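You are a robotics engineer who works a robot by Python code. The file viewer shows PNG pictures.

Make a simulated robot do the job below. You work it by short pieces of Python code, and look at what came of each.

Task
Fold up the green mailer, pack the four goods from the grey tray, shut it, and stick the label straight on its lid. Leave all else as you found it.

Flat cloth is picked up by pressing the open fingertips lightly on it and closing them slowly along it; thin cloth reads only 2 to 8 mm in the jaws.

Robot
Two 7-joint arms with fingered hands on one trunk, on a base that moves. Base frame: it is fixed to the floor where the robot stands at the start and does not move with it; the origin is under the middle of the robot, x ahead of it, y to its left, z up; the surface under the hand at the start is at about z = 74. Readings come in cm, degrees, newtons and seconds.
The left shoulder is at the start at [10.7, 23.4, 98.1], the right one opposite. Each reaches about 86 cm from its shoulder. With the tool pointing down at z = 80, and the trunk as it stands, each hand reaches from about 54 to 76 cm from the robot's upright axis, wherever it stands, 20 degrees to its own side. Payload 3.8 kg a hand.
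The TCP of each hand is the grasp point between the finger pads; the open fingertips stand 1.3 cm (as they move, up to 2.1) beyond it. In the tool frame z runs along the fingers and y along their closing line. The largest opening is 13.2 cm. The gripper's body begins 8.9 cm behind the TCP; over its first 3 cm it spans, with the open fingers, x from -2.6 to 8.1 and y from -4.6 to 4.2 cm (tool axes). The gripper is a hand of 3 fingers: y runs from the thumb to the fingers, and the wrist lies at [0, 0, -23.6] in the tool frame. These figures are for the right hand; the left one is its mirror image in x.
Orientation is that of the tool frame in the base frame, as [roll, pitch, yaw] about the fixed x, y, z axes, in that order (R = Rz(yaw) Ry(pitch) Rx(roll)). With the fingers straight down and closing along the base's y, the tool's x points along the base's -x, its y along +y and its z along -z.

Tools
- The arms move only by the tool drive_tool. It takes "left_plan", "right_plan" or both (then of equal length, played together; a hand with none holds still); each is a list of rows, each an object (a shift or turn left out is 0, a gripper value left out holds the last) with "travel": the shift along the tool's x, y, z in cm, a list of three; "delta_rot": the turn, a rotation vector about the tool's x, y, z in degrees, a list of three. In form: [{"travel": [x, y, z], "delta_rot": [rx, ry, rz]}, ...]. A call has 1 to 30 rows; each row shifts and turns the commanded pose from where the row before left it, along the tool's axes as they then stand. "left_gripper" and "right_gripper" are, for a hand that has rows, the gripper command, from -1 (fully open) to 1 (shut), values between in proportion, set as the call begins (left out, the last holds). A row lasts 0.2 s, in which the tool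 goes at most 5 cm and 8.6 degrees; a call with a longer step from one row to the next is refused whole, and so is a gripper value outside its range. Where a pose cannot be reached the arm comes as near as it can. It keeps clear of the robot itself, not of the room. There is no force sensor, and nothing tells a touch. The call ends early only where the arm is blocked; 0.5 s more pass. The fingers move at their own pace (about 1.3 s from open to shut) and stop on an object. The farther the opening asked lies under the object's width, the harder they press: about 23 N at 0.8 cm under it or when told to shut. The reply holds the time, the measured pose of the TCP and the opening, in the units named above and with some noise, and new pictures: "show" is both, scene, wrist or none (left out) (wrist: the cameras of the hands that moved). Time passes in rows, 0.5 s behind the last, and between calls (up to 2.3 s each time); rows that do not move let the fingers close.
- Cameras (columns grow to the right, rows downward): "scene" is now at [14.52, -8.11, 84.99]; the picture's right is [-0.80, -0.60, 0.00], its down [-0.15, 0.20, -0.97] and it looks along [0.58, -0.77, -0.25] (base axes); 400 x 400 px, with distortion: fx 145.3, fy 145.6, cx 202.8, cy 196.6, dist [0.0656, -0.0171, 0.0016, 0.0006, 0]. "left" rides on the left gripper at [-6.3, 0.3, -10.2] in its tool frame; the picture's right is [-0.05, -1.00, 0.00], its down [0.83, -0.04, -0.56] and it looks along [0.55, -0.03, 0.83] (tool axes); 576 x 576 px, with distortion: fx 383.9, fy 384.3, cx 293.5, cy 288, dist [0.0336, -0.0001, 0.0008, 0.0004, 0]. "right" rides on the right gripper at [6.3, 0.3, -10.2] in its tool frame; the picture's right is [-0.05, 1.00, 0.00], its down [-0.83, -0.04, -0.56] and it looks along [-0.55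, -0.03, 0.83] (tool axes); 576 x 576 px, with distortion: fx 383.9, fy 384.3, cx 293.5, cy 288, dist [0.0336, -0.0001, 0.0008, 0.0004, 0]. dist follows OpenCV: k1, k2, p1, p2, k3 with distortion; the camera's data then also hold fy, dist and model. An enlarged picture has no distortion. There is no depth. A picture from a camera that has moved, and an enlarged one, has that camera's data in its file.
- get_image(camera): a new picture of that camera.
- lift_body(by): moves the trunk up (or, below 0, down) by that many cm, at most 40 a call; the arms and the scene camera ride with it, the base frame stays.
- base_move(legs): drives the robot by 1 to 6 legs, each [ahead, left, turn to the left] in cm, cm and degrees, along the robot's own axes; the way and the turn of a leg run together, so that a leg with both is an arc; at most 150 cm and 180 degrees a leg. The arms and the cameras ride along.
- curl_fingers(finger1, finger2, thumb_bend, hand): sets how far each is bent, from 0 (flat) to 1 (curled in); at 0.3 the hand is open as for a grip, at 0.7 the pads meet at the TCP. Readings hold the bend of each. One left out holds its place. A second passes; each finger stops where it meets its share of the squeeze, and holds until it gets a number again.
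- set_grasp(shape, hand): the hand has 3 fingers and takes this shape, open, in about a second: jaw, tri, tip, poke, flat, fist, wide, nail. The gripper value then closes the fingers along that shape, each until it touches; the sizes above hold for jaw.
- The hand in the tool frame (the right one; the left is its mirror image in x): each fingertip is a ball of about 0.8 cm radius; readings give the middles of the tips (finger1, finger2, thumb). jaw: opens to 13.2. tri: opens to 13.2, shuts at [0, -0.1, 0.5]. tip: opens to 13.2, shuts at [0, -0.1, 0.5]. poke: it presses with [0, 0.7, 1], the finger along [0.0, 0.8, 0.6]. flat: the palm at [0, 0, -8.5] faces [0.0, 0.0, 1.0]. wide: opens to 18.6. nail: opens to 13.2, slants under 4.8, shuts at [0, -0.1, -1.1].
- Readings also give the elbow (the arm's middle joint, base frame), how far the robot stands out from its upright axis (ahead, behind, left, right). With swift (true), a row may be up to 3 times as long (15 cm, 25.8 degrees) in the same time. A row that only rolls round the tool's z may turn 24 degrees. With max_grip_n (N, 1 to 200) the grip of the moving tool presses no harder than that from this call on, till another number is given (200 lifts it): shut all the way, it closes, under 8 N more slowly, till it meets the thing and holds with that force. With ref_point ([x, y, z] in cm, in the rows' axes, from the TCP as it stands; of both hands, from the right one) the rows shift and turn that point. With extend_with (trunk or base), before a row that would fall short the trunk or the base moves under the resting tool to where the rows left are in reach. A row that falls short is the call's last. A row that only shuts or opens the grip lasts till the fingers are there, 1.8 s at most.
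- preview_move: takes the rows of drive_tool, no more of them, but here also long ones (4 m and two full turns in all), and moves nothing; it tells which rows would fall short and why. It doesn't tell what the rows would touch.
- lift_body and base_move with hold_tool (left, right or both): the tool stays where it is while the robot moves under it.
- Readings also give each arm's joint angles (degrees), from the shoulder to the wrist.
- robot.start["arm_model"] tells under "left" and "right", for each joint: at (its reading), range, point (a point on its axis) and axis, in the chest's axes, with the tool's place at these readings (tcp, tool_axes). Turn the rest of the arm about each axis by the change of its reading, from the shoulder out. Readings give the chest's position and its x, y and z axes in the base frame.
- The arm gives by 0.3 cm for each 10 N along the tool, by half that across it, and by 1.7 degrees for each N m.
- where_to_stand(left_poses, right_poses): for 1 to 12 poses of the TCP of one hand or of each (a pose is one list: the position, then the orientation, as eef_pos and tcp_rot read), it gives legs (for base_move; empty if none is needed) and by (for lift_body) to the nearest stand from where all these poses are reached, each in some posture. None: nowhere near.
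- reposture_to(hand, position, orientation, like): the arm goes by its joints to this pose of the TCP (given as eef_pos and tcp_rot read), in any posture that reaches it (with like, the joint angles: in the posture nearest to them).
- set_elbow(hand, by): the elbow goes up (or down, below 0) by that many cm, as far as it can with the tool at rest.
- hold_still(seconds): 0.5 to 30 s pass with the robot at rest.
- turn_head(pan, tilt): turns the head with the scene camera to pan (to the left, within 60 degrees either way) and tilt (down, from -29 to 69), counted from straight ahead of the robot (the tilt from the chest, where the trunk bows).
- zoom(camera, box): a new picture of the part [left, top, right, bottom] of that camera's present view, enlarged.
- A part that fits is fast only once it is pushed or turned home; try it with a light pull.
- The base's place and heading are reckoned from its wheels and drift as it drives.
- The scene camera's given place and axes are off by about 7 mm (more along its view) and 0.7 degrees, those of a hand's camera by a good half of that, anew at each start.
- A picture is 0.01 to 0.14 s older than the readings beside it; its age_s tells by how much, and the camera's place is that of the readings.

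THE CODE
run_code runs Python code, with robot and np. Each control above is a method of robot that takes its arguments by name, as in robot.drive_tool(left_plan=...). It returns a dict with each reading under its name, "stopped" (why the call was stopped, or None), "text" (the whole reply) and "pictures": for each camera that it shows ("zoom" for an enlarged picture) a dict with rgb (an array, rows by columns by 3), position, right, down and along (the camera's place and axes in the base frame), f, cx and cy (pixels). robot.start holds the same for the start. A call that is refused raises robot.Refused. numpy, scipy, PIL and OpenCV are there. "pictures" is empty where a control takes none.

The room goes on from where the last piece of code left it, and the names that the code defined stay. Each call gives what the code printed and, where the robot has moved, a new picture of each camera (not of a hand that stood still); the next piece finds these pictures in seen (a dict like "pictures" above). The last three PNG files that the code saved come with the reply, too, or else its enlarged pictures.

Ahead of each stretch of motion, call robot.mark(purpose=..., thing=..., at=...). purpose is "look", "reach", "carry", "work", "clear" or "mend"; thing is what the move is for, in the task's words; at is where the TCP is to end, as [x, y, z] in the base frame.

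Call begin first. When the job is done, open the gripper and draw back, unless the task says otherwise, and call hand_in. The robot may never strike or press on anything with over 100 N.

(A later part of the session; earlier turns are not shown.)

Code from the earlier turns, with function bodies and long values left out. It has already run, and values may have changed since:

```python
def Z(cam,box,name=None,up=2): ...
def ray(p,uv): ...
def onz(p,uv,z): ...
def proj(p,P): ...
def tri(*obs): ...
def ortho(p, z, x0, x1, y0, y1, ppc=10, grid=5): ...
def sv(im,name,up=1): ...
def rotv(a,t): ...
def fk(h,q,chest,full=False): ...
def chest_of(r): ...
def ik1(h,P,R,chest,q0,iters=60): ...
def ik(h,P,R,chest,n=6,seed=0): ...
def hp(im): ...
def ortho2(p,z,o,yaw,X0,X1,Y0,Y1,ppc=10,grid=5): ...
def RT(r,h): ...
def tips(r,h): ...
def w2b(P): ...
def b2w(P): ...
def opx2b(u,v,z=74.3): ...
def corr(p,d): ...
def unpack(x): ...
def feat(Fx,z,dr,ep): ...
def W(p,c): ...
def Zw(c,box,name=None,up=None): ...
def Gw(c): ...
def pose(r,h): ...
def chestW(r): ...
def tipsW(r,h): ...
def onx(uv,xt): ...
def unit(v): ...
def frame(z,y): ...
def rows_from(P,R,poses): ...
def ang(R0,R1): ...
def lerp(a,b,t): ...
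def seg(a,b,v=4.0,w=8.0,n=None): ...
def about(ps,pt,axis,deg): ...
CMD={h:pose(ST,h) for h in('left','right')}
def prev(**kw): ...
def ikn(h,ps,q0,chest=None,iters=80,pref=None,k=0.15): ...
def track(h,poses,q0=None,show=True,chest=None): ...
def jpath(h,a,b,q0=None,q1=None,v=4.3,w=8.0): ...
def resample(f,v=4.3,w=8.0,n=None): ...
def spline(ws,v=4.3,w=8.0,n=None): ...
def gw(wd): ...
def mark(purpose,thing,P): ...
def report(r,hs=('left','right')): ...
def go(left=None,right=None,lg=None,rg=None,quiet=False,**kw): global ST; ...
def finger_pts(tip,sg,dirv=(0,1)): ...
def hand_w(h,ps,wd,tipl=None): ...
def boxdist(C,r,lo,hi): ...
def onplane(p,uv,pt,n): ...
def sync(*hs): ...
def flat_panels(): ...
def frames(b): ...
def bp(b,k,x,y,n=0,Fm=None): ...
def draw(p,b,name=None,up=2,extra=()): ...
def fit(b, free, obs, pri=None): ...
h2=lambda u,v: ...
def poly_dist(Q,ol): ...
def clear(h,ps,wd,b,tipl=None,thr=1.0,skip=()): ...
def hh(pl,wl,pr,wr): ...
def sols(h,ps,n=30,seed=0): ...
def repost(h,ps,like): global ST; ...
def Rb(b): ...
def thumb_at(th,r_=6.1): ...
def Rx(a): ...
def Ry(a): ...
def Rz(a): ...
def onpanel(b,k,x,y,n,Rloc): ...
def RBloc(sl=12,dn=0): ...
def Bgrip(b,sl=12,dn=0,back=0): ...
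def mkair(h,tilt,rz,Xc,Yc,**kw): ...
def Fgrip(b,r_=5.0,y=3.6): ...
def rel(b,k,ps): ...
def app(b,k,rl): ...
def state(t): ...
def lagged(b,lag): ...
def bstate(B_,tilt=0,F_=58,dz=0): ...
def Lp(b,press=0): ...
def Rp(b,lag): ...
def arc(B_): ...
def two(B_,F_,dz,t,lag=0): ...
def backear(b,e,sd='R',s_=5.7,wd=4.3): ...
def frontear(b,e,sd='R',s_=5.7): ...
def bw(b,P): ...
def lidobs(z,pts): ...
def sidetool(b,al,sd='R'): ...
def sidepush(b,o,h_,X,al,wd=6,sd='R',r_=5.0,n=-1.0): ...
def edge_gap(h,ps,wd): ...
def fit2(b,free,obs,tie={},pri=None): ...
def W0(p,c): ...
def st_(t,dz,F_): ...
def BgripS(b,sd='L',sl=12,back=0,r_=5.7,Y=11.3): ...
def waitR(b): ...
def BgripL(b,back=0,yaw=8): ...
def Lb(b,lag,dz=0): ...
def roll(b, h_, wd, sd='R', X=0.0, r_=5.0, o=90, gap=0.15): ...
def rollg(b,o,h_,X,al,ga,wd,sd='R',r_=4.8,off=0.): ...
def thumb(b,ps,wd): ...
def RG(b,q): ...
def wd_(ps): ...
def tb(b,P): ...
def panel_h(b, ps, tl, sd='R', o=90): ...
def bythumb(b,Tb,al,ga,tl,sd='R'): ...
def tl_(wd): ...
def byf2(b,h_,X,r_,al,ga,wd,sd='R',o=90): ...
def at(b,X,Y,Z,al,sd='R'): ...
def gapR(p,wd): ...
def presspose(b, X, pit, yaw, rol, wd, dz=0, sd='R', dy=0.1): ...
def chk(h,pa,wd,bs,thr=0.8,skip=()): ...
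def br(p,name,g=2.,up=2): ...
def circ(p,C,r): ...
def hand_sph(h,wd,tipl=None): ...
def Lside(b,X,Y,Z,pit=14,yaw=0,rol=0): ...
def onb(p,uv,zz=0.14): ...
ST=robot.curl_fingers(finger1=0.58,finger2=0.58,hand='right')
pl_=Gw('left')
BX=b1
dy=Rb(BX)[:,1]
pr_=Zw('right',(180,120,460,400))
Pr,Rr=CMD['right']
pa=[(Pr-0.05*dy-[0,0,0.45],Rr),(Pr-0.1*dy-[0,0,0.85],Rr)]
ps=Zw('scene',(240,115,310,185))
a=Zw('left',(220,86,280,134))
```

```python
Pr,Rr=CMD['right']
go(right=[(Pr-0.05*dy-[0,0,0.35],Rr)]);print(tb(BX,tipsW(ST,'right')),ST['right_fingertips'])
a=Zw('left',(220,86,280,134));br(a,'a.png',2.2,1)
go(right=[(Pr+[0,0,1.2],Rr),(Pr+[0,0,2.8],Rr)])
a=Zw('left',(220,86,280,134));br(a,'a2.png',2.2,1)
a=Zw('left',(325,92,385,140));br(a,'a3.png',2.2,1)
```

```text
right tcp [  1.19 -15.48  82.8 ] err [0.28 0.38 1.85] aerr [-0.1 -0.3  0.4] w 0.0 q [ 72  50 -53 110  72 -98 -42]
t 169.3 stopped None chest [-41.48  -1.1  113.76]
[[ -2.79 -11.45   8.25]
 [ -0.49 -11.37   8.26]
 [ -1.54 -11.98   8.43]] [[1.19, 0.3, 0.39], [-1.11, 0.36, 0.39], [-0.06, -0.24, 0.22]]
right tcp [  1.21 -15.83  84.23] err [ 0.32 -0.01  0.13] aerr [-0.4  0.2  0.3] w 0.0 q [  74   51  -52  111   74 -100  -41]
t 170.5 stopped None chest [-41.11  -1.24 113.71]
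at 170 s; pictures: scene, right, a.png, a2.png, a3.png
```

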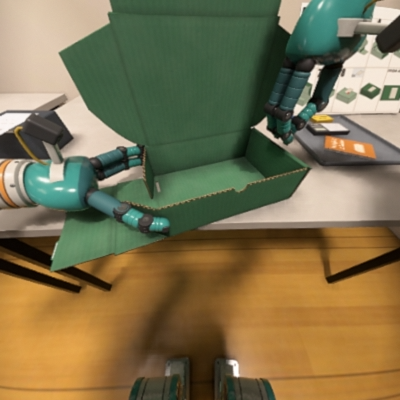

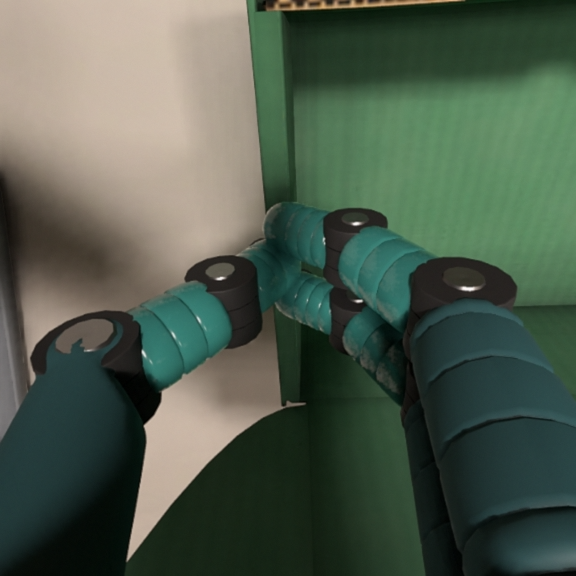

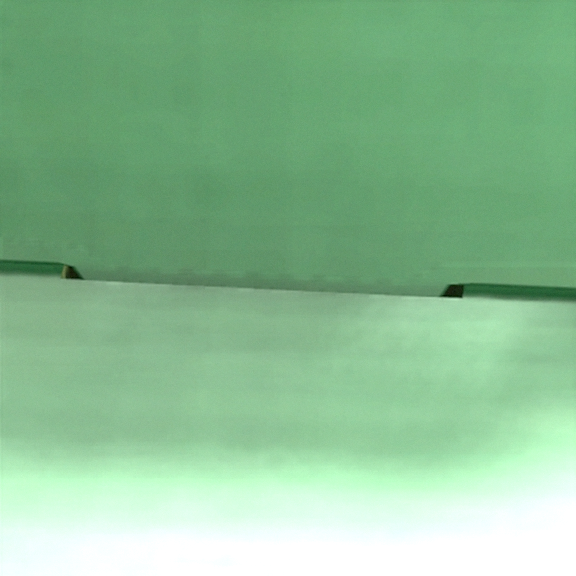

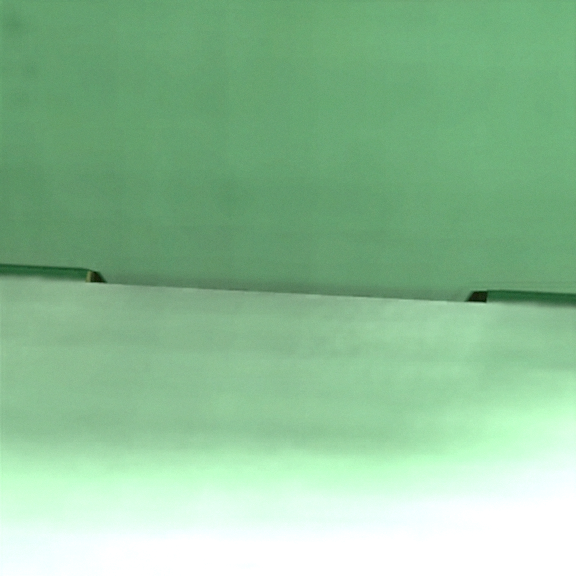

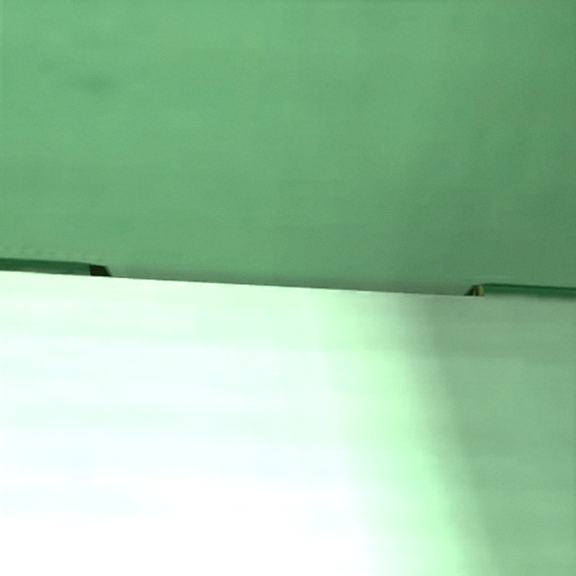

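```python
BX.update(sR=92,iR=88,oR=89)
hold=at(BX,0.5,-3.5,0.75,80)
c0=CMD['right'];paR=spline([c0,(bp(BX,'base',-0.8,-7.5,10.8),lerp(c0,hold,0.4)[1]),(bp(BX,'base',0.3,-4,6.5),lerp(c0,hold,0.9)[1]),(hold[0]+[0,0,1.6],hold[1])],v=4.2)+[(hold[0]+[0,0,0.6],hold[1]),hold]
chk('right',paR,0,BX,thr=1.2,skip=('base',));track('right',[hold]);r=prev(right=paR)
def frontearT(b,e,wd=4.3,s_=5.3):
    bb=dict(b,eFL=e);T=bp(bb,'eFL',-7.95-4.3,12.05+s_,-0.95)
    R=Lside(b,0,0,0,16,np.interp(e,[0,70,140],[0,0,-14]))[1]
    return (T-R@np.array([0,-wd/2-0.85,0.42]),R),bb
for e in(25,45,65,85,105,120,135,145):
    p,bb=frontearT(dict(BX,F=87,B=87),e);print(e,rel(BX,'base',p)[0],clear('left',p,4.3,bb,thr=0.8),hh(p,4.3,hold,0))
```

```text
3 [ 0.5 -3.5  2.3] {'table': (1.1, 'thdist')}
4 [ 0.5 -3.5  1.3] {'table': (0.1, 'thdist')}
5 [ 0.5 -3.5  0.7] {'table': (-0.5, 'thdist')}
[ 0.3 -7.  74.9] [ 71  40 -62 100  70 -83 -41] e0.0 elb [-11. -38.  99.] wr [  2. -11.  98.]
every row is in reach
right fingertips at the last pose, as now bent (base frame): [[38.5, -50.7, 74.5], [40.9, -50.4, 74.6], [39.8, -51.2, 74.5]]
25 [-3.8  17.66  4.48] {'eFL': (0.0, 'thdist-')} (15.4, 'f2dist', 'f1prox')
45 [-2.1  16.87  4.57] {'eFL': (0.0, 'thdist-')} (14.7, 'f2dist', 'f2prox')
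65 [-0.78 15.55  4.64] {'eFL': (0.0, 'thdist-'), 'eBL': (0.8, 'f2dist-')} (13.3, 'f2dist', 'f2prox')
85 [ 0.03 13.7   4.68] {'eFL': (0.0, 'thdist-'), 'eBL': (-0.8, 'f2dist+')} (11.4, 'f2dist', 'f2prox')
105 [ 0.21 11.63  4.69] {'eFL': (0.0, 'thdist-'), 'eBL': (-0.8, 'f1dist+')} (9.1, 'f2dist', 'f2prox')
120 [-0.09 10.1   4.67] {'eFL': (0.0, 'thdist-'), 'eBL': (-0.9, 'f2mid-')} (7.4, 'f2dist', 'f2prox')
135 [-0.75  8.69  4.64] {'eFL': (0.0, 'thdist-'), 'eBL': (-0.8, 'f1prox+')} (5.8, 'f2dist', 'f2prox')
145 [-1.35  7.92  4.61] {'eFL': (0.0, 'thdist-'), 'eBL': (-0.7, 'f1prox+')} (5.0, 'f2dist', 'f2prox')
at 170 s; pictures: scene
```

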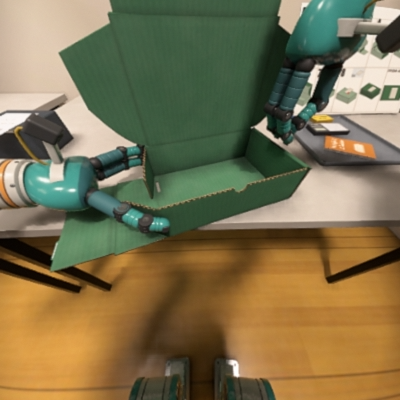

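```python
mark('reach','floor of the mailer (hold it down)',hold[0]);go(right=paR)
c0=CMD['left']
pa=[c0,Lside(BX,-0.3,13,5.0),Lside(BX,-0.8,16.5,5.0),Lside(BX,-2.0,18.2,4.9,15)]
mark('work','front-left ear of the mailer',frontearT(BX,145)[0][0]);go(left=pa,lg=-1.0);print(ST['left_fingertips'])
ps=Zw('scene',(40,90,320,370));draw(ps,dict(BX,eFL=30),'s.png')
```

```text
right tcp [ 0.66 -7.15 75.75] err [ 0.32 -0.13  0.85] aerr [-0.7 -0.1  0.5] w 0.0 q [ 68  38 -56 100  68 -88 -43]
t 171.9 stopped None chest [-41.35  -1.22 113.8 ]
left tcp [-9.67 12.45 79.06] err [-0.22 -0.05  0.01] aerr [0.2 0.1 0.1] w 18.53 q [ -1  48 -13 118 114 -40   6]
t 174.0 stopped None chest [-41.34  -1.23 113.77]
[[-1.22, 10.08, -1.13], [1.2, 10.17, -1.35], [-0.02, -10.31, -1.61]]
at 174 s; pictures: scene, right, left, s.png
```

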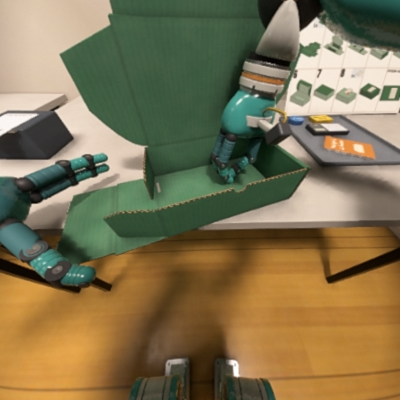

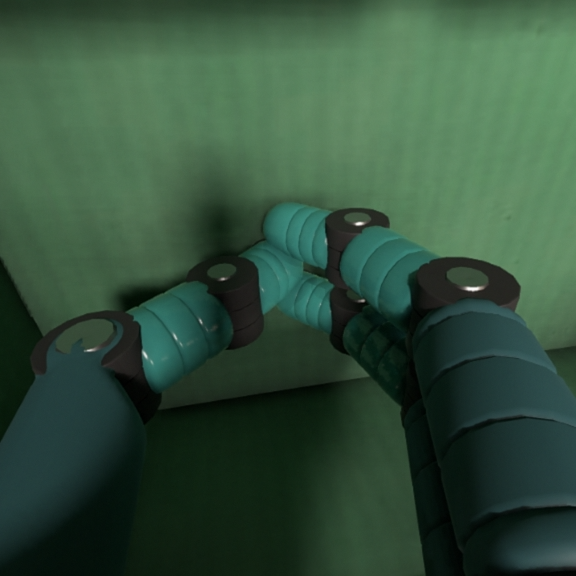

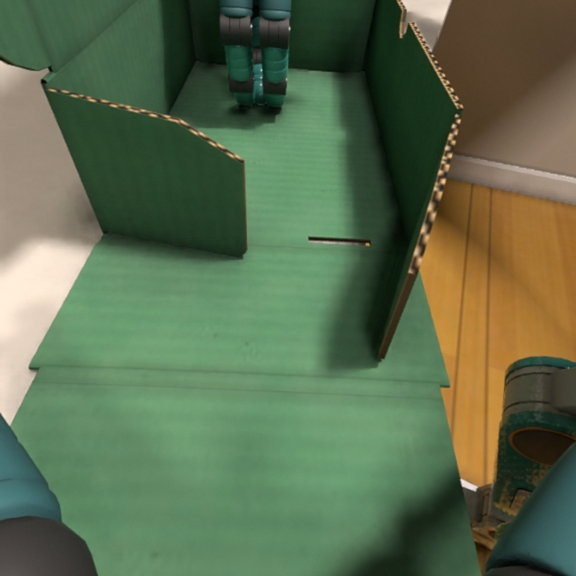

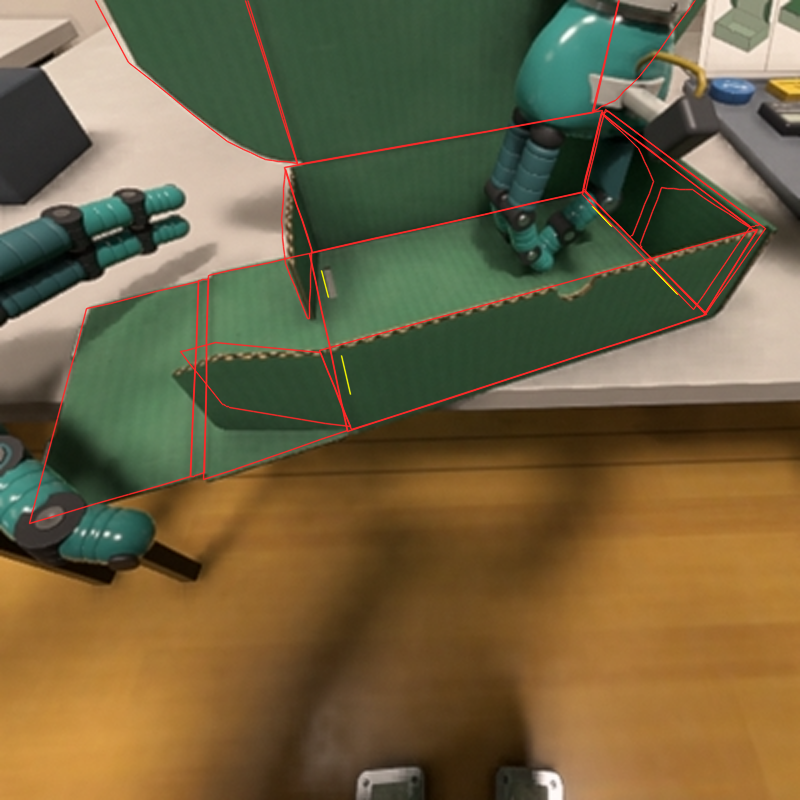

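```python
obs=[(pl_:=Gw('left'),(309,238),'base',-2.65,11.35,0.14),(pl_,(371,242),'base',-5.85,11.35,0.14),(pl_,(29,369),'oL',8.0,19.65),(pl_,(449,386),'oL',-8.0,19.65),(pl_,(459,110),'F',-15.25,11.95),(pl_,(46,85),'B',15.3,11.95),(pl_,(381,359),'eFL',-8.45,19.4),(pl_,(244,256),'eBL',8.45,19.4),(pl_,(196,62),'base',7.8,-11.35,0.14),(pl_,(364,72),'base',-7.8,-11.35,0.14),
(ps,h2(329,269),'base',5.8,11.55),(ps,h2(334,297),'base',2.65,11.55),(ps,h2(575,281),'F',-15.25,0),(ps,h2(207,480),'oL',-8.0,19.65),(ps,h2(86,308),'iL',7.35,27.45),(ps,h2(775,230),'oR',-8.0,-19.65)]
b1=fit2(dict(BX,eFL=22),['x','y','rz','F','B','eFL','eBL'],obs);BX=b1
p0=frontearT(BX,10)[0]
pa=seg(CMD['left'],p0,v=1.0,n=6)
go(left=pa,lg=0.54,max_grip_n=200);print(ST['left_fingertips'],ST['left_bend']);report(ST,['right'])
pl_=Gw('left');draw(pl_,BX,'l.png',up=1)
```

```text
{'x': -1.7, 'y': -4.3, 'rz': 19.7, 'F': 91.4, 'B': 92.8, 'eFL': 19.2, 'eBL': 81.4} res [0.17 0.27 0.13 0.2  0.12 0.14 0.05 0.12 0.25 0.21 0.21 0.22 0.25 0.2  0.25 0.18]
left tcp [-12.13  10.89  78.54] err [ 0.2  -0.   -0.02] aerr [ 0.1 -0.1 -0.1] w 9.25 q [ -4  49 -16 122 110 -37   7]
t 175.8 stopped None chest [-41.34  -1.23 113.77]
[[-1.22, 4.71, 0.46], [1.26, 4.82, 0.44], [0.01, -5.87, 0.46]] [0.47, 0.45, 0.38]
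right tcp [ 0.67 -7.14 75.73] err [ 0.33 -0.12  0.83] aerr [-0.7 -0.1  0.5] w 0.0 q [ 68  38 -56 100  68 -88 -43]
t 175.8 stopped None chest [-41.34  -1.23 113.77]
at 176 s; pictures: scene, left, l.png
```

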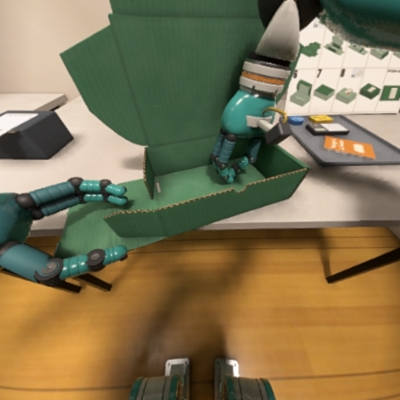

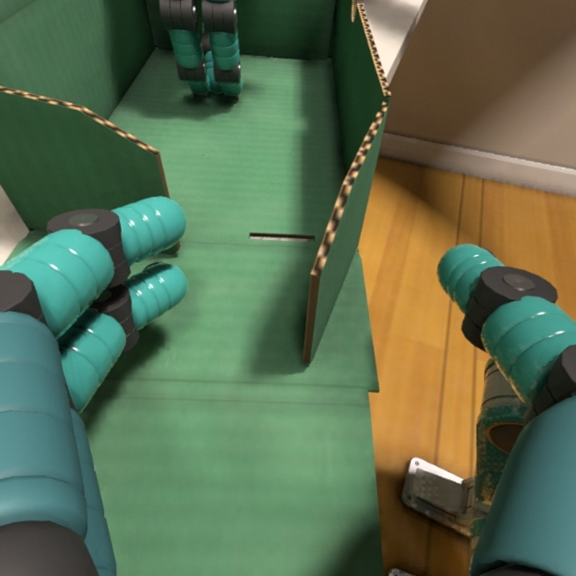

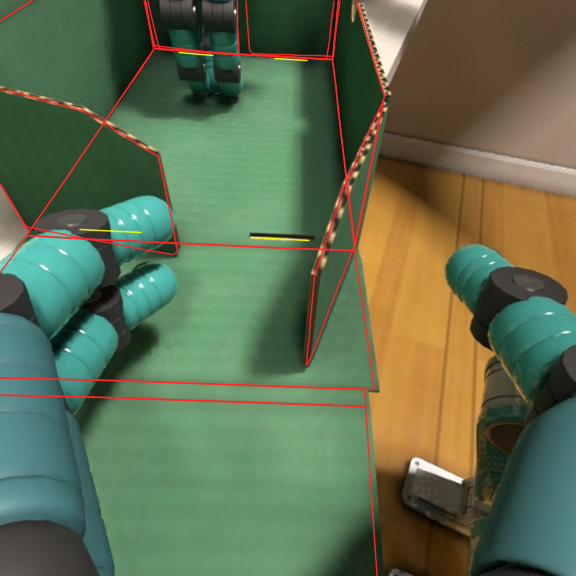

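```python
go(left=[CMD['left']],lg=0.54);print(ST['left_fingertips'],ST['left_bend'])
w=ST['left_width']
if 3.3<w<5.6:
    pa=[frontearT(BX,e,wd=w)[0] for e in(28,46,64,82,100,116,130,141,147)]
    r=prev(left=pa)
    if not any('short' in k for k in r): go(left=pa)
pl_=Gw('left');draw(pl_,dict(BX,eFL=147),'l.png',up=2)
```

```text
left tcp [-12.13  10.89  78.54] err [ 0.2  -0.   -0.02] aerr [ 0.1 -0.  -0.2] w 4.31 q [ -4  49 -16 122 110 -37   7]
t 177.2 stopped None chest [-41.34  -1.23 113.77]
[[-1.24, 2.87, 0.46], [1.2, 2.88, 0.55], [-0.05, -2.99, 0.45]] [0.58, 0.57, 0.57]
every row is in reach
left fingertips at the last pose, as now bent (base frame): [[39.3, -41.2, 79.5], [39.4, -40.5, 77.2], [33.5, -39.8, 78.4]]
left tcp [-5.47  2.68 78.36] err [-0.03 -0.   -0.11] aerr [ 0.1 -0.3 -0.1] w 4.15 q [ 23  43 -28 107 108 -46  12]
t 179.4 stopped None chest [-41.36  -1.22 113.83]
at 180 s; pictures: scene, left, l.png
```

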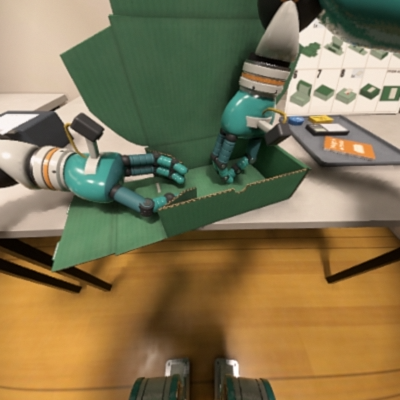

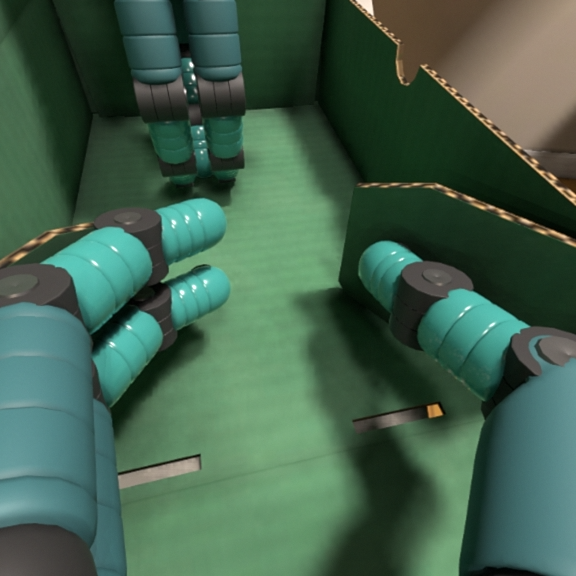

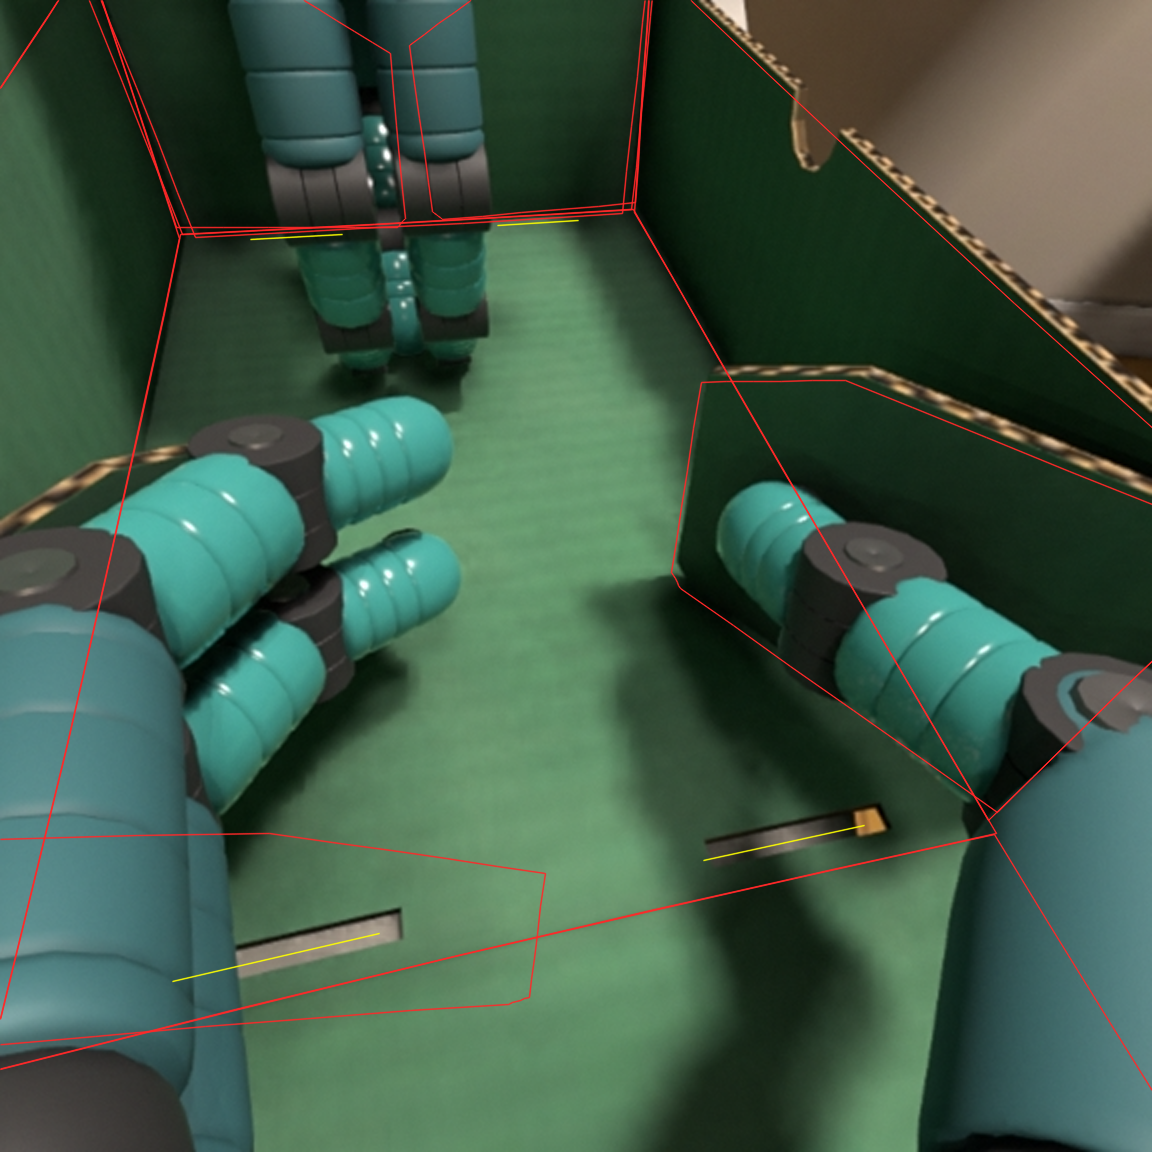

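```python
def gww(w): return float(np.clip(1-w/9.3,-1,1))
bq=dict(BX,eFL=83,eBL=83,F=89,B=89)
WD=6.0;XL=-4.7
under=sidepush(bq,0,0,XL,0,WD,'L',r_=4.9,n=-2.7)[0]
outp=(under[0]+Rb(BX)@np.array([-0.3,4.6,0]),under[1])
c0=CMD['left']
w1=Lside(BX,-1.3,14,5.2,16,-8);w2=Lside(BX,-2.5,21.5,7.3,13,0,20)
w3=(bp(BX,'base',-5.2,30,5.5),lerp(Lside(BX,0,0,0,8),under,0.68)[1]);w4=(bp(BX,'base',-5.3,32,-1.5),under[1])
pA=spline([c0,w1],v=3.5);pB=spline([w1,w2,w3,w4,(outp[0]+Rb(BX)@np.array([0,1.0,0]),outp[1]),under],v=4.4,w=8.3);print(len(pA),len(pB))
chk('left',pB,WD,bq,thr=1.0,skip=('eFL','eBL'));print([edge_gap('left',p,WD)[0] for p in pB])
track('left',pB[::2]+pB[-1:])
S=[(0,0,0,-1.6),(8,2,0,-1.2),(20,4,2,-1),(32,6,6,-1),(45,8,10,-1),(58,10,16,-1),(70,12,22,-1),(80,13,28,-1),(90,15,34,-1),(90,22,42,-1),(90,30,50,-1),(90,38,57,-1),(90,46,64,-1),(90,53,70,-1),(90,59,75,-1)]
pC=[]
for o,h_,al,n in S:
    p,bb=sidepush(bq,o,h_,XL+np.interp(o+h_,[60,130],[0,0.5]),al,WD,'L',r_=4.8,n=n);pC.append(p)
    if o>20: bb.update(eFL=90,eBL=90)
    print(o,h_,al,rel(BX,'base',p)[0].round(1),clear('left',p,WD,bb,thr=0.9),edge_gap('left',p,WD),hh(p,WD,CMD['right'],0))
track('left',pC[::2],q0=[0,45,-10,80,110,-50,-80]);
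```

```text
2 14
13 [-4.7 25.7 -6.5] {'iL': (0.7, 'f1mid-')}
[5.0, 6.1, 6.4, 6.6, 6.8, 7.0, 7.0, 6.7, 6.3, 5.9, 5.2, 4.1, 3.1, 1.7]
[-9.3 11.5 80.5] [  3  50 -15 118 115 -43   0] e0.0 elb [-41.  47.  92.] wr [-15.  34.  87.]
[-12.   16.1  81.4] [ -9  44  -1 120 118 -51 -22] e0.0 elb [-48.  45.  92.] wr [-20.  38.  86.]
[-14.5  19.2  81. ] [-14  34   8 116 119 -64 -43] e0.0 elb [-52.  41.  90.] wr [-23.  41.  84.]
[-16.3  21.6  80.1] [-15  26  16 110 119 -76 -62] e0.0 elb [-54.  38.  88.] wr [-25.  43.  82.]
[-17.1  23.1  78.3] [-13  23  18 103 120 -84 -81] e0.0 elb [-53.  36.  87.] wr [-26.  45.  79.]
[-17.5  24.   73.9] [ -10   23   16   91  121  -87 -106] e0.0 elb [-51.  37.  86.] wr [-26.  46.  74.]
[-16.4  22.2  67.7] [  -3   23   10   76  120  -87 -120] e0.0 elb [-47.  36.  85.] wr [-24.  44.  68.]
[-14.8  18.3  67.7] [  -2   20    7   79  118  -83 -118] e0.0 elb [-47.  34.  84.] wr [-23.  41.  68.]
0 0 0 [-4.7 25.6 -5.3] {'iL': (-0.3, 'f1mid-')} (1.7, 'f1dist') (24.6, 'f1dist', 'f1prox')
8 2 0 [-4.7 25.6 -2.8] {'iL': (-0.2, 'f1mid-')} (1.9, 'f1dist') (24.1, 'f1dist', 'f1prox')
20 4 2 [-4.7 25.1  0.4] {'iL': (-0.0, 'f1dist-')} (2.8, 'thdist') (23.1, 'f1dist', 'f1prox')
32 6 6 [-4.7 24.   3.2] {'iL': (-0.0, 'f1dist-')} (2.5, 'thdist') (21.8, 'f1dist', 'f1prox')
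45 8 10 [-4.7 22.2  5.8] {'iL': (-0.0, 'f1dist-')} (2.7, 'thdist') (20.0, 'f1dist', 'f1prox')
58 10 16 [-4.6 19.9  7.8] {'iL': (-0.0, 'f1dist-')} (3.9, 'thdist') (17.9, 'f1dist', 'f1prox')
70 12 22 [-4.5 17.4  9.1] {'iL': (-0.0, 'f1dist-')} (4.9, 'thdist') (15.6, 'f1dist', 'f1prox')
80 13 28 [-4.5 15.3  9.7] {'iL': (0.0, 'f2dist-')} (5.5, 'thdist') (13.5, 'f1dist', 'palm')
90 15 34 [-4.4 13.1  9.8] {'iL': (0.0, 'f1dist-')} (5.7, 'thdist') (10.9, 'f1dist', 'palm')
90 22 42 [-4.3 12.3  9.6] {'iL': (0.0, 'f1dist-')} (5.8, 'thdist') (9.8, 'f1dist', 'palm')
90 30 50 [-4.3 11.5  9.1] {'iL': (0.0, 'f1dist-')} (5.7, 'thdist') (8.5, 'f1dist', 'f1prox')
90 38 57 [-4.2 10.9  8.3] {'eFL': (0.9, 'thdist-'), 'oL': (0.6, 'thdist-'), 'iL': (0.0, 'f2dist-')} (5.2, 'thdist') (7.4, 'f1dist', 'f1prox')
90 46 64 [-4.2 10.6  7.4] {'eFL': (0.9, 'thdist-'), 'oL': (0.6, 'thdist-'), 'iL': (0.0, 'f1dist-')} (4.7, 'thdist') (6.5, 'f1dist', 'f1prox')
90 53 70 [-4.2 10.6  6.5] {'oL': (0.8, 'thdist-'), 'iL': (0.0, 'f1dist-')} (4.2, 'thdist') (6.0, 'f1dist', 'f1prox')
90 59 75 [-4.2 10.8  5.8] {'iL': (0.1, 'f1dist-')} (3.7, 'thdist') (5.9, 'f1dist', 'f1prox')
[-14.8  18.2  68.8] [  -4   22    4   83  121  -79 -117] e0.0 elb [-48.  36.  85.] wr [-23.  40.  69.]
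[-14.6  17.8  74.6] [  -8   23    8   99  117  -76 -105] e0.0 elb [-50.  36.  86.] wr [-23.  40.  75.]
[-13.6  15.   80. ] [-11  28   6 118 108 -65 -87] e0.0 elb [-51.  38.  87.] wr [-21.  37.  84.]
[-11.9  10.6  83.3] [ -4  36  -1 133  86 -57 -57] e0.0 elb [-47.  42.  88.] wr [-19.  31.  92.]
[-10.3   6.6  83.9] [  9  38 -11 139  64 -65 -30] e0.0 elb [-39.  42.  87.] wr [-17.  25.  97.]
[-9.6  5.1 83.3] [ 26  39 -22 141  53 -82 -10] e0.0 elb [-30.  41.  87.] wr [-15.  19. 101.]
[-9.3  4.3 81.5] [ 45  44 -40 137  53 -88   7] e0.0 elb [-21.  41.  92.] wr [-13.  14. 103.]
[-9.3  4.5 79.9] [ 61  47 -57 132  58 -88  18] e0.0 elb [-14.  40.  98.] wr [-11.  10. 103.]
at 180 s; pictures: none, as the robot has not moved
```

```python
r=prev(left=pA+pB)
if not any('short' in k for k in r):
    mark('reach','left side wall of the mailer',under[0]);go(left=pA+pB,lg=gww(WD));print(ST['left_fingertips'],tb(BX,tipsW(ST,'left')))
ps=Zw('scene',(10,100,290,380));draw(ps,bq,'s.png');pl_=Gw('left');draw(pl_,bq,'l.png',up=1)
```

```text
every row is in reach
left fingertips at the last pose, as now bent (base frame): [[30.4, -23.1, 70.7], [32.7, -22.8, 70.6], [31.6, -22.8, 64.7]]
left tcp [-14.94  18.54  67.71] err [-0.13  0.23  0.01] aerr [-0.1 -0.3 -0.2] w 6.02 q [  -2   20    7   79  118  -83 -118]
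t 183.4 stopped None chest [-41.35  -1.21 113.8 ]
[[-1.21, 3.73, 0.49], [1.17, 3.79, 0.45], [0.0, -3.89, 0.43]] [[ -5.97  25.44  -2.71]
 [ -3.59  25.47  -2.64]
 [ -4.73  25.47 -10.33]]
at 183 s; pictures: scene, left, s.png, l.png
```

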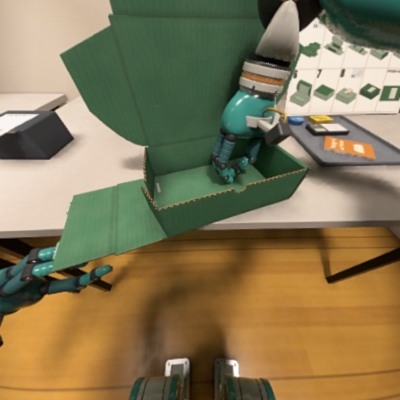

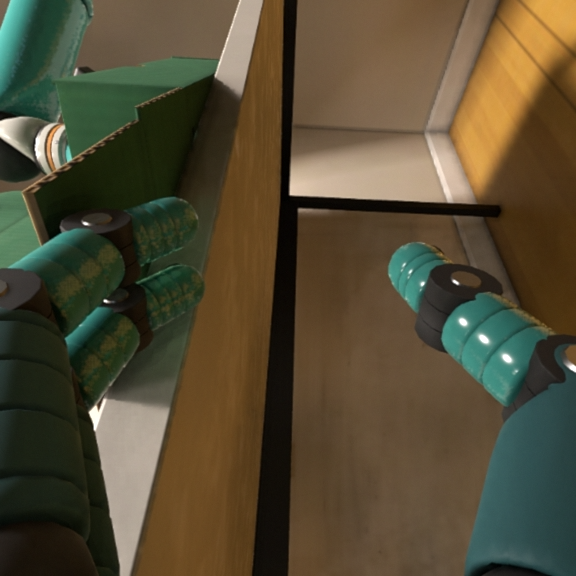

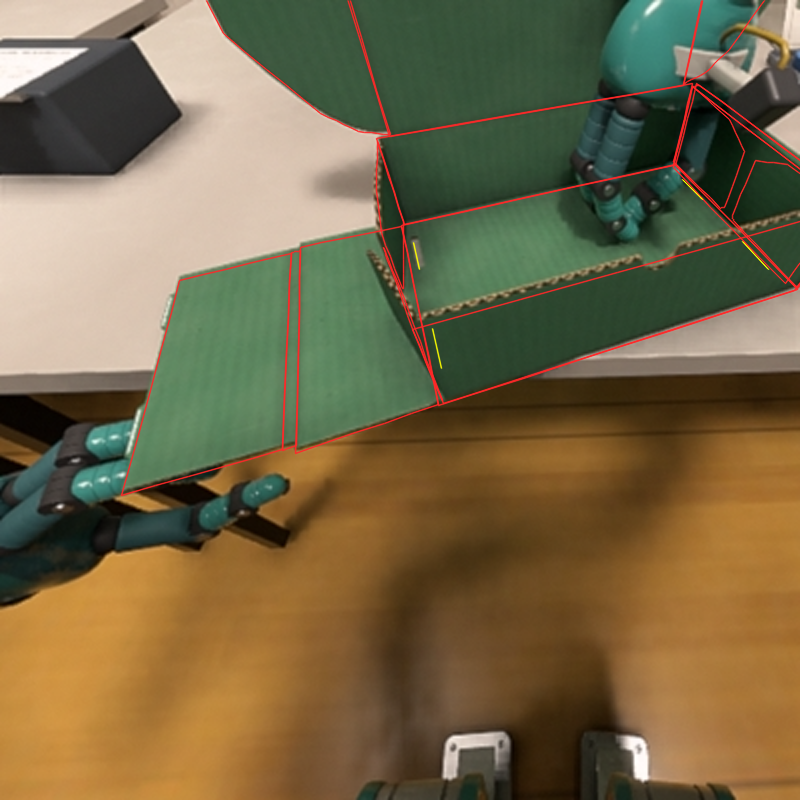

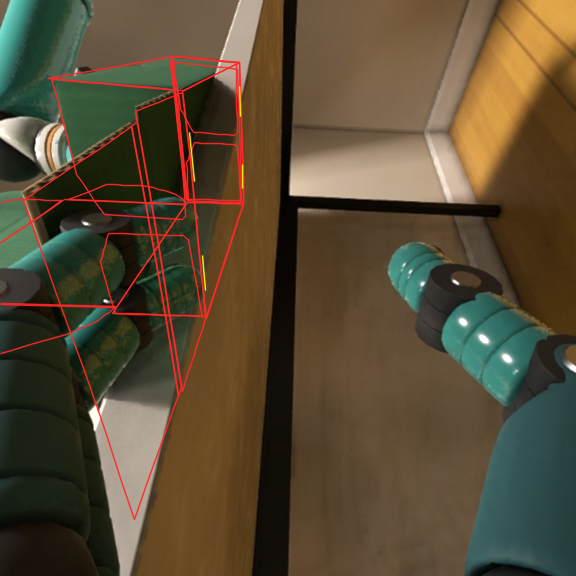

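```python
pa=pC[:6]
r=prev(left=pC)
mark('work','left side wall of the mailer',pC[-1][0]);go(left=pa);report(ST,['right'])
bb=dict(bq,oL=58,sL=10,iL=10,F=91,B=91,eFL=88,eBL=88)
ps=Zw('scene',(40,90,260,310));draw(ps,bb,'s.png');pl_=Gw('left');draw(pl_,bb,'l.png',up=1)
```

```text
every row is in reach
left fingertips at the last pose, as now bent (base frame): [[32.4, -41.0, 80.4], [34.7, -40.8, 80.4], [32.9, -33.5, 78.5]]
left tcp [-12.55  12.84  82.  ] err [ 0.26 -0.05  0.01] aerr [ 0.1 -0.2 -0.2] w 5.93 q [ -8  30   4 126  97 -61 -72]
t 185.0 stopped None chest [-41.36  -1.22 113.83]
right tcp [ 0.68 -7.12 75.72] err [ 0.34 -0.09  0.82] aerr [-0.7 -0.1  0.5] w 0.0 q [ 68  38 -56  99  68 -88 -43]
t 185.0 stopped None chest [-41.36  -1.22 113.83]
at 185 s; pictures: scene, left, s.png, l.png
```

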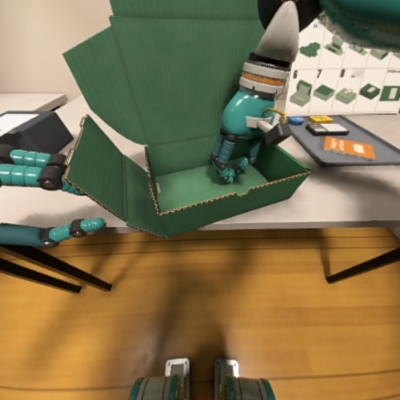

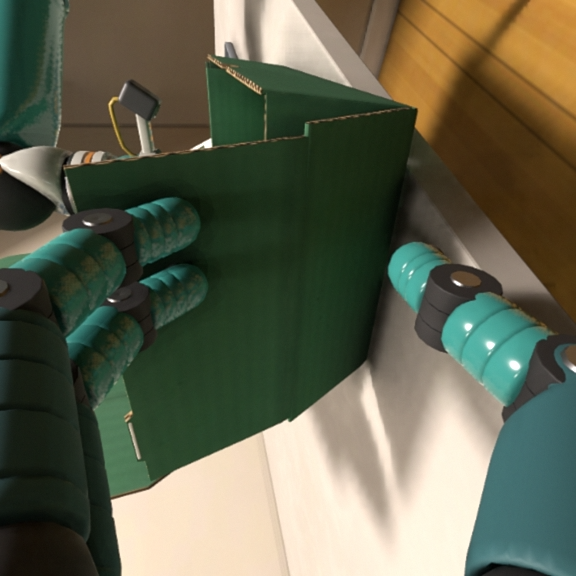

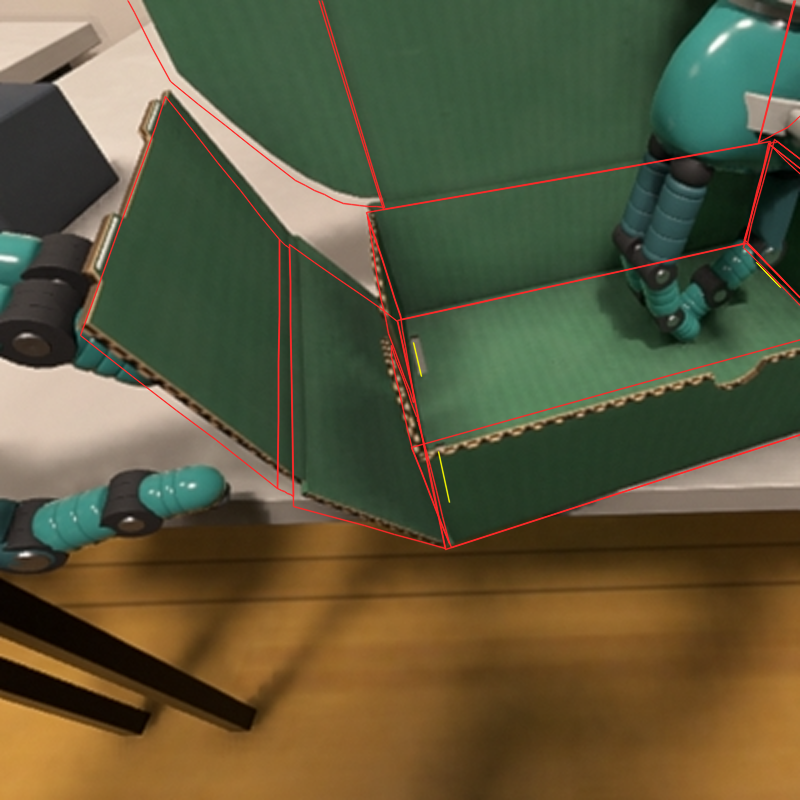

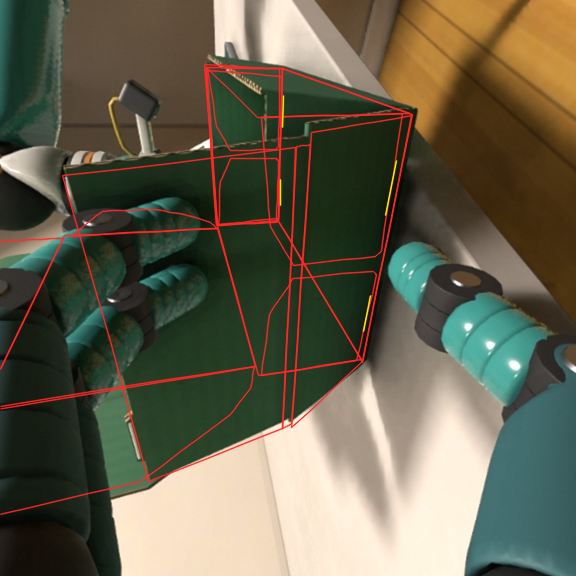

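```python
z=Zw('scene',(40,0,330,290));sv(z['rgb'],'z.png',2)
obs=[(ps,h2(166,93),'iL',7.35,27.45),(ps,h2(86,326),'iL',-7.35,27.45),(ps,h2(303,494),'oL',-8.0,19.65),(ps,h2(297,238),'oL',8.0,19.65),(ps,h2(449,546),'oL',-7.9,12.3),(ps,h2(424,458),'F',-15.25,11.95),(ps,h2(373,208),'B',15.3,11.95),(ps,h2(171,75),'fL',22.2,17.6),(ps,h2(735,373),'F',-15.25,0),
(pl_,(67,168),'iL',-7.35,27.45),(pl_,(308,123),'oL',-8.0,19.65),(pl_,(415,109),'oL',-7.9,12.3),(pl_,(290,420),'oL',8.0,19.65),(pl_,(150,486),'iL',7.35,27.45)]
b2=fit2(bb,['x','y','rz','F','B','oL','sL'],obs,tie={'iL':'sL'});draw(z,b2,'z.png')
print([rel(b2,'iL',(p,np.eye(3)))[0] for p in tipsW(ST,'left')])
```

```text
{'x': -1.7, 'y': -4.4, 'rz': 19.8, 'F': 86.2, 'B': 89.2, 'oL': 60.0, 'sL': 7.5} res [0.09 0.21 0.18 0.17 0.05 0.07 0.11 0.14 0.16 0.24 0.27 0.29 0.17 0.29]
[array([-5.61, 25.05, -1.02]), array([-3.19, 25.09, -0.97]), array([-4.36, 18.54, -4.98])]
at 185 s; pictures: z.png
```

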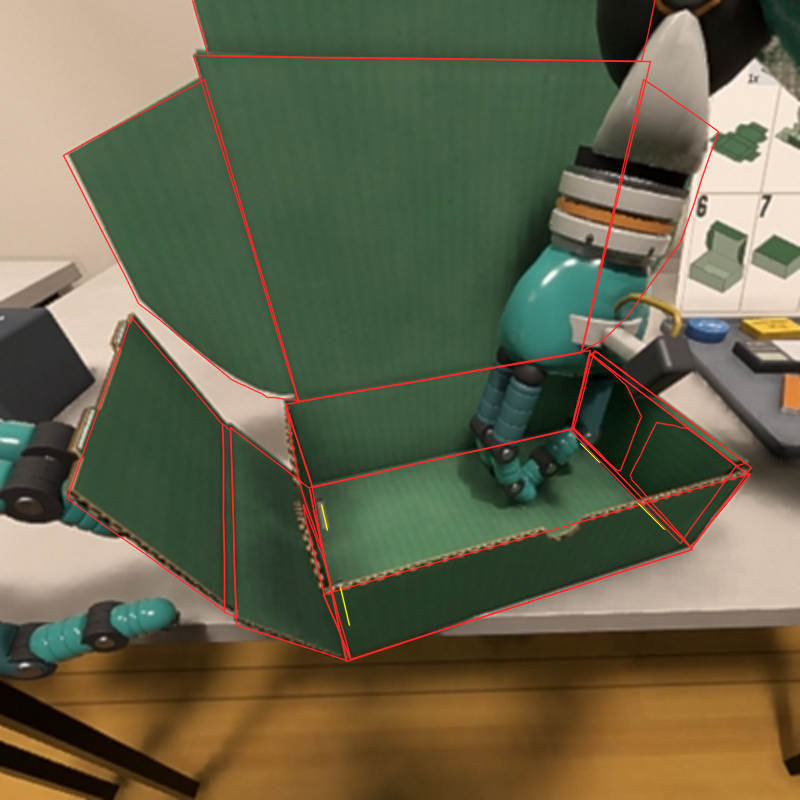

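```python
BX=dict(b2,eFL=90,eBL=90)
pC=[]
for o,h_,al,n in S[6:]:
    p,bb=sidepush(BX,o,h_,XL+0.2+np.interp(o+h_,[60,130],[0,0.4]),al,WD,'L',r_=4.8,n=n);pC.append(p)
go(left=pC);report(ST,['right'])
bb=dict(BX,oL=90,sL=59,iL=59)
ps=Zw('scene',(70,90,270,290));draw(ps,bb,'s.png');pl_=Gw('left');draw(pl_,bb,'l.png',up=2);print(tb(BX,tipsW(ST,'left')))
```

```text
left tcp [-9.33  4.4  79.97] err [-0.14  0.07  0.04] aerr [-0.2 -0.3 -0. ] w 6.06 q [  46   33  -39  132   49 -105    5]
t 187.3 stopped None chest [-41.37  -1.22 113.79]
right tcp [ 0.68 -7.11 75.72] err [ 0.34 -0.08  0.82] aerr [-0.6 -0.1  0.5] w 0.0 q [ 68  38 -56 100  68 -88 -43]
t 187.3 stopped None chest [-41.37  -1.22 113.79]
[[-5.46  7.12  6.36]
 [-3.04  7.01  6.38]
 [-4.2  14.53  4.38]]
at 187 s; pictures: scene, left, s.png, l.png
```

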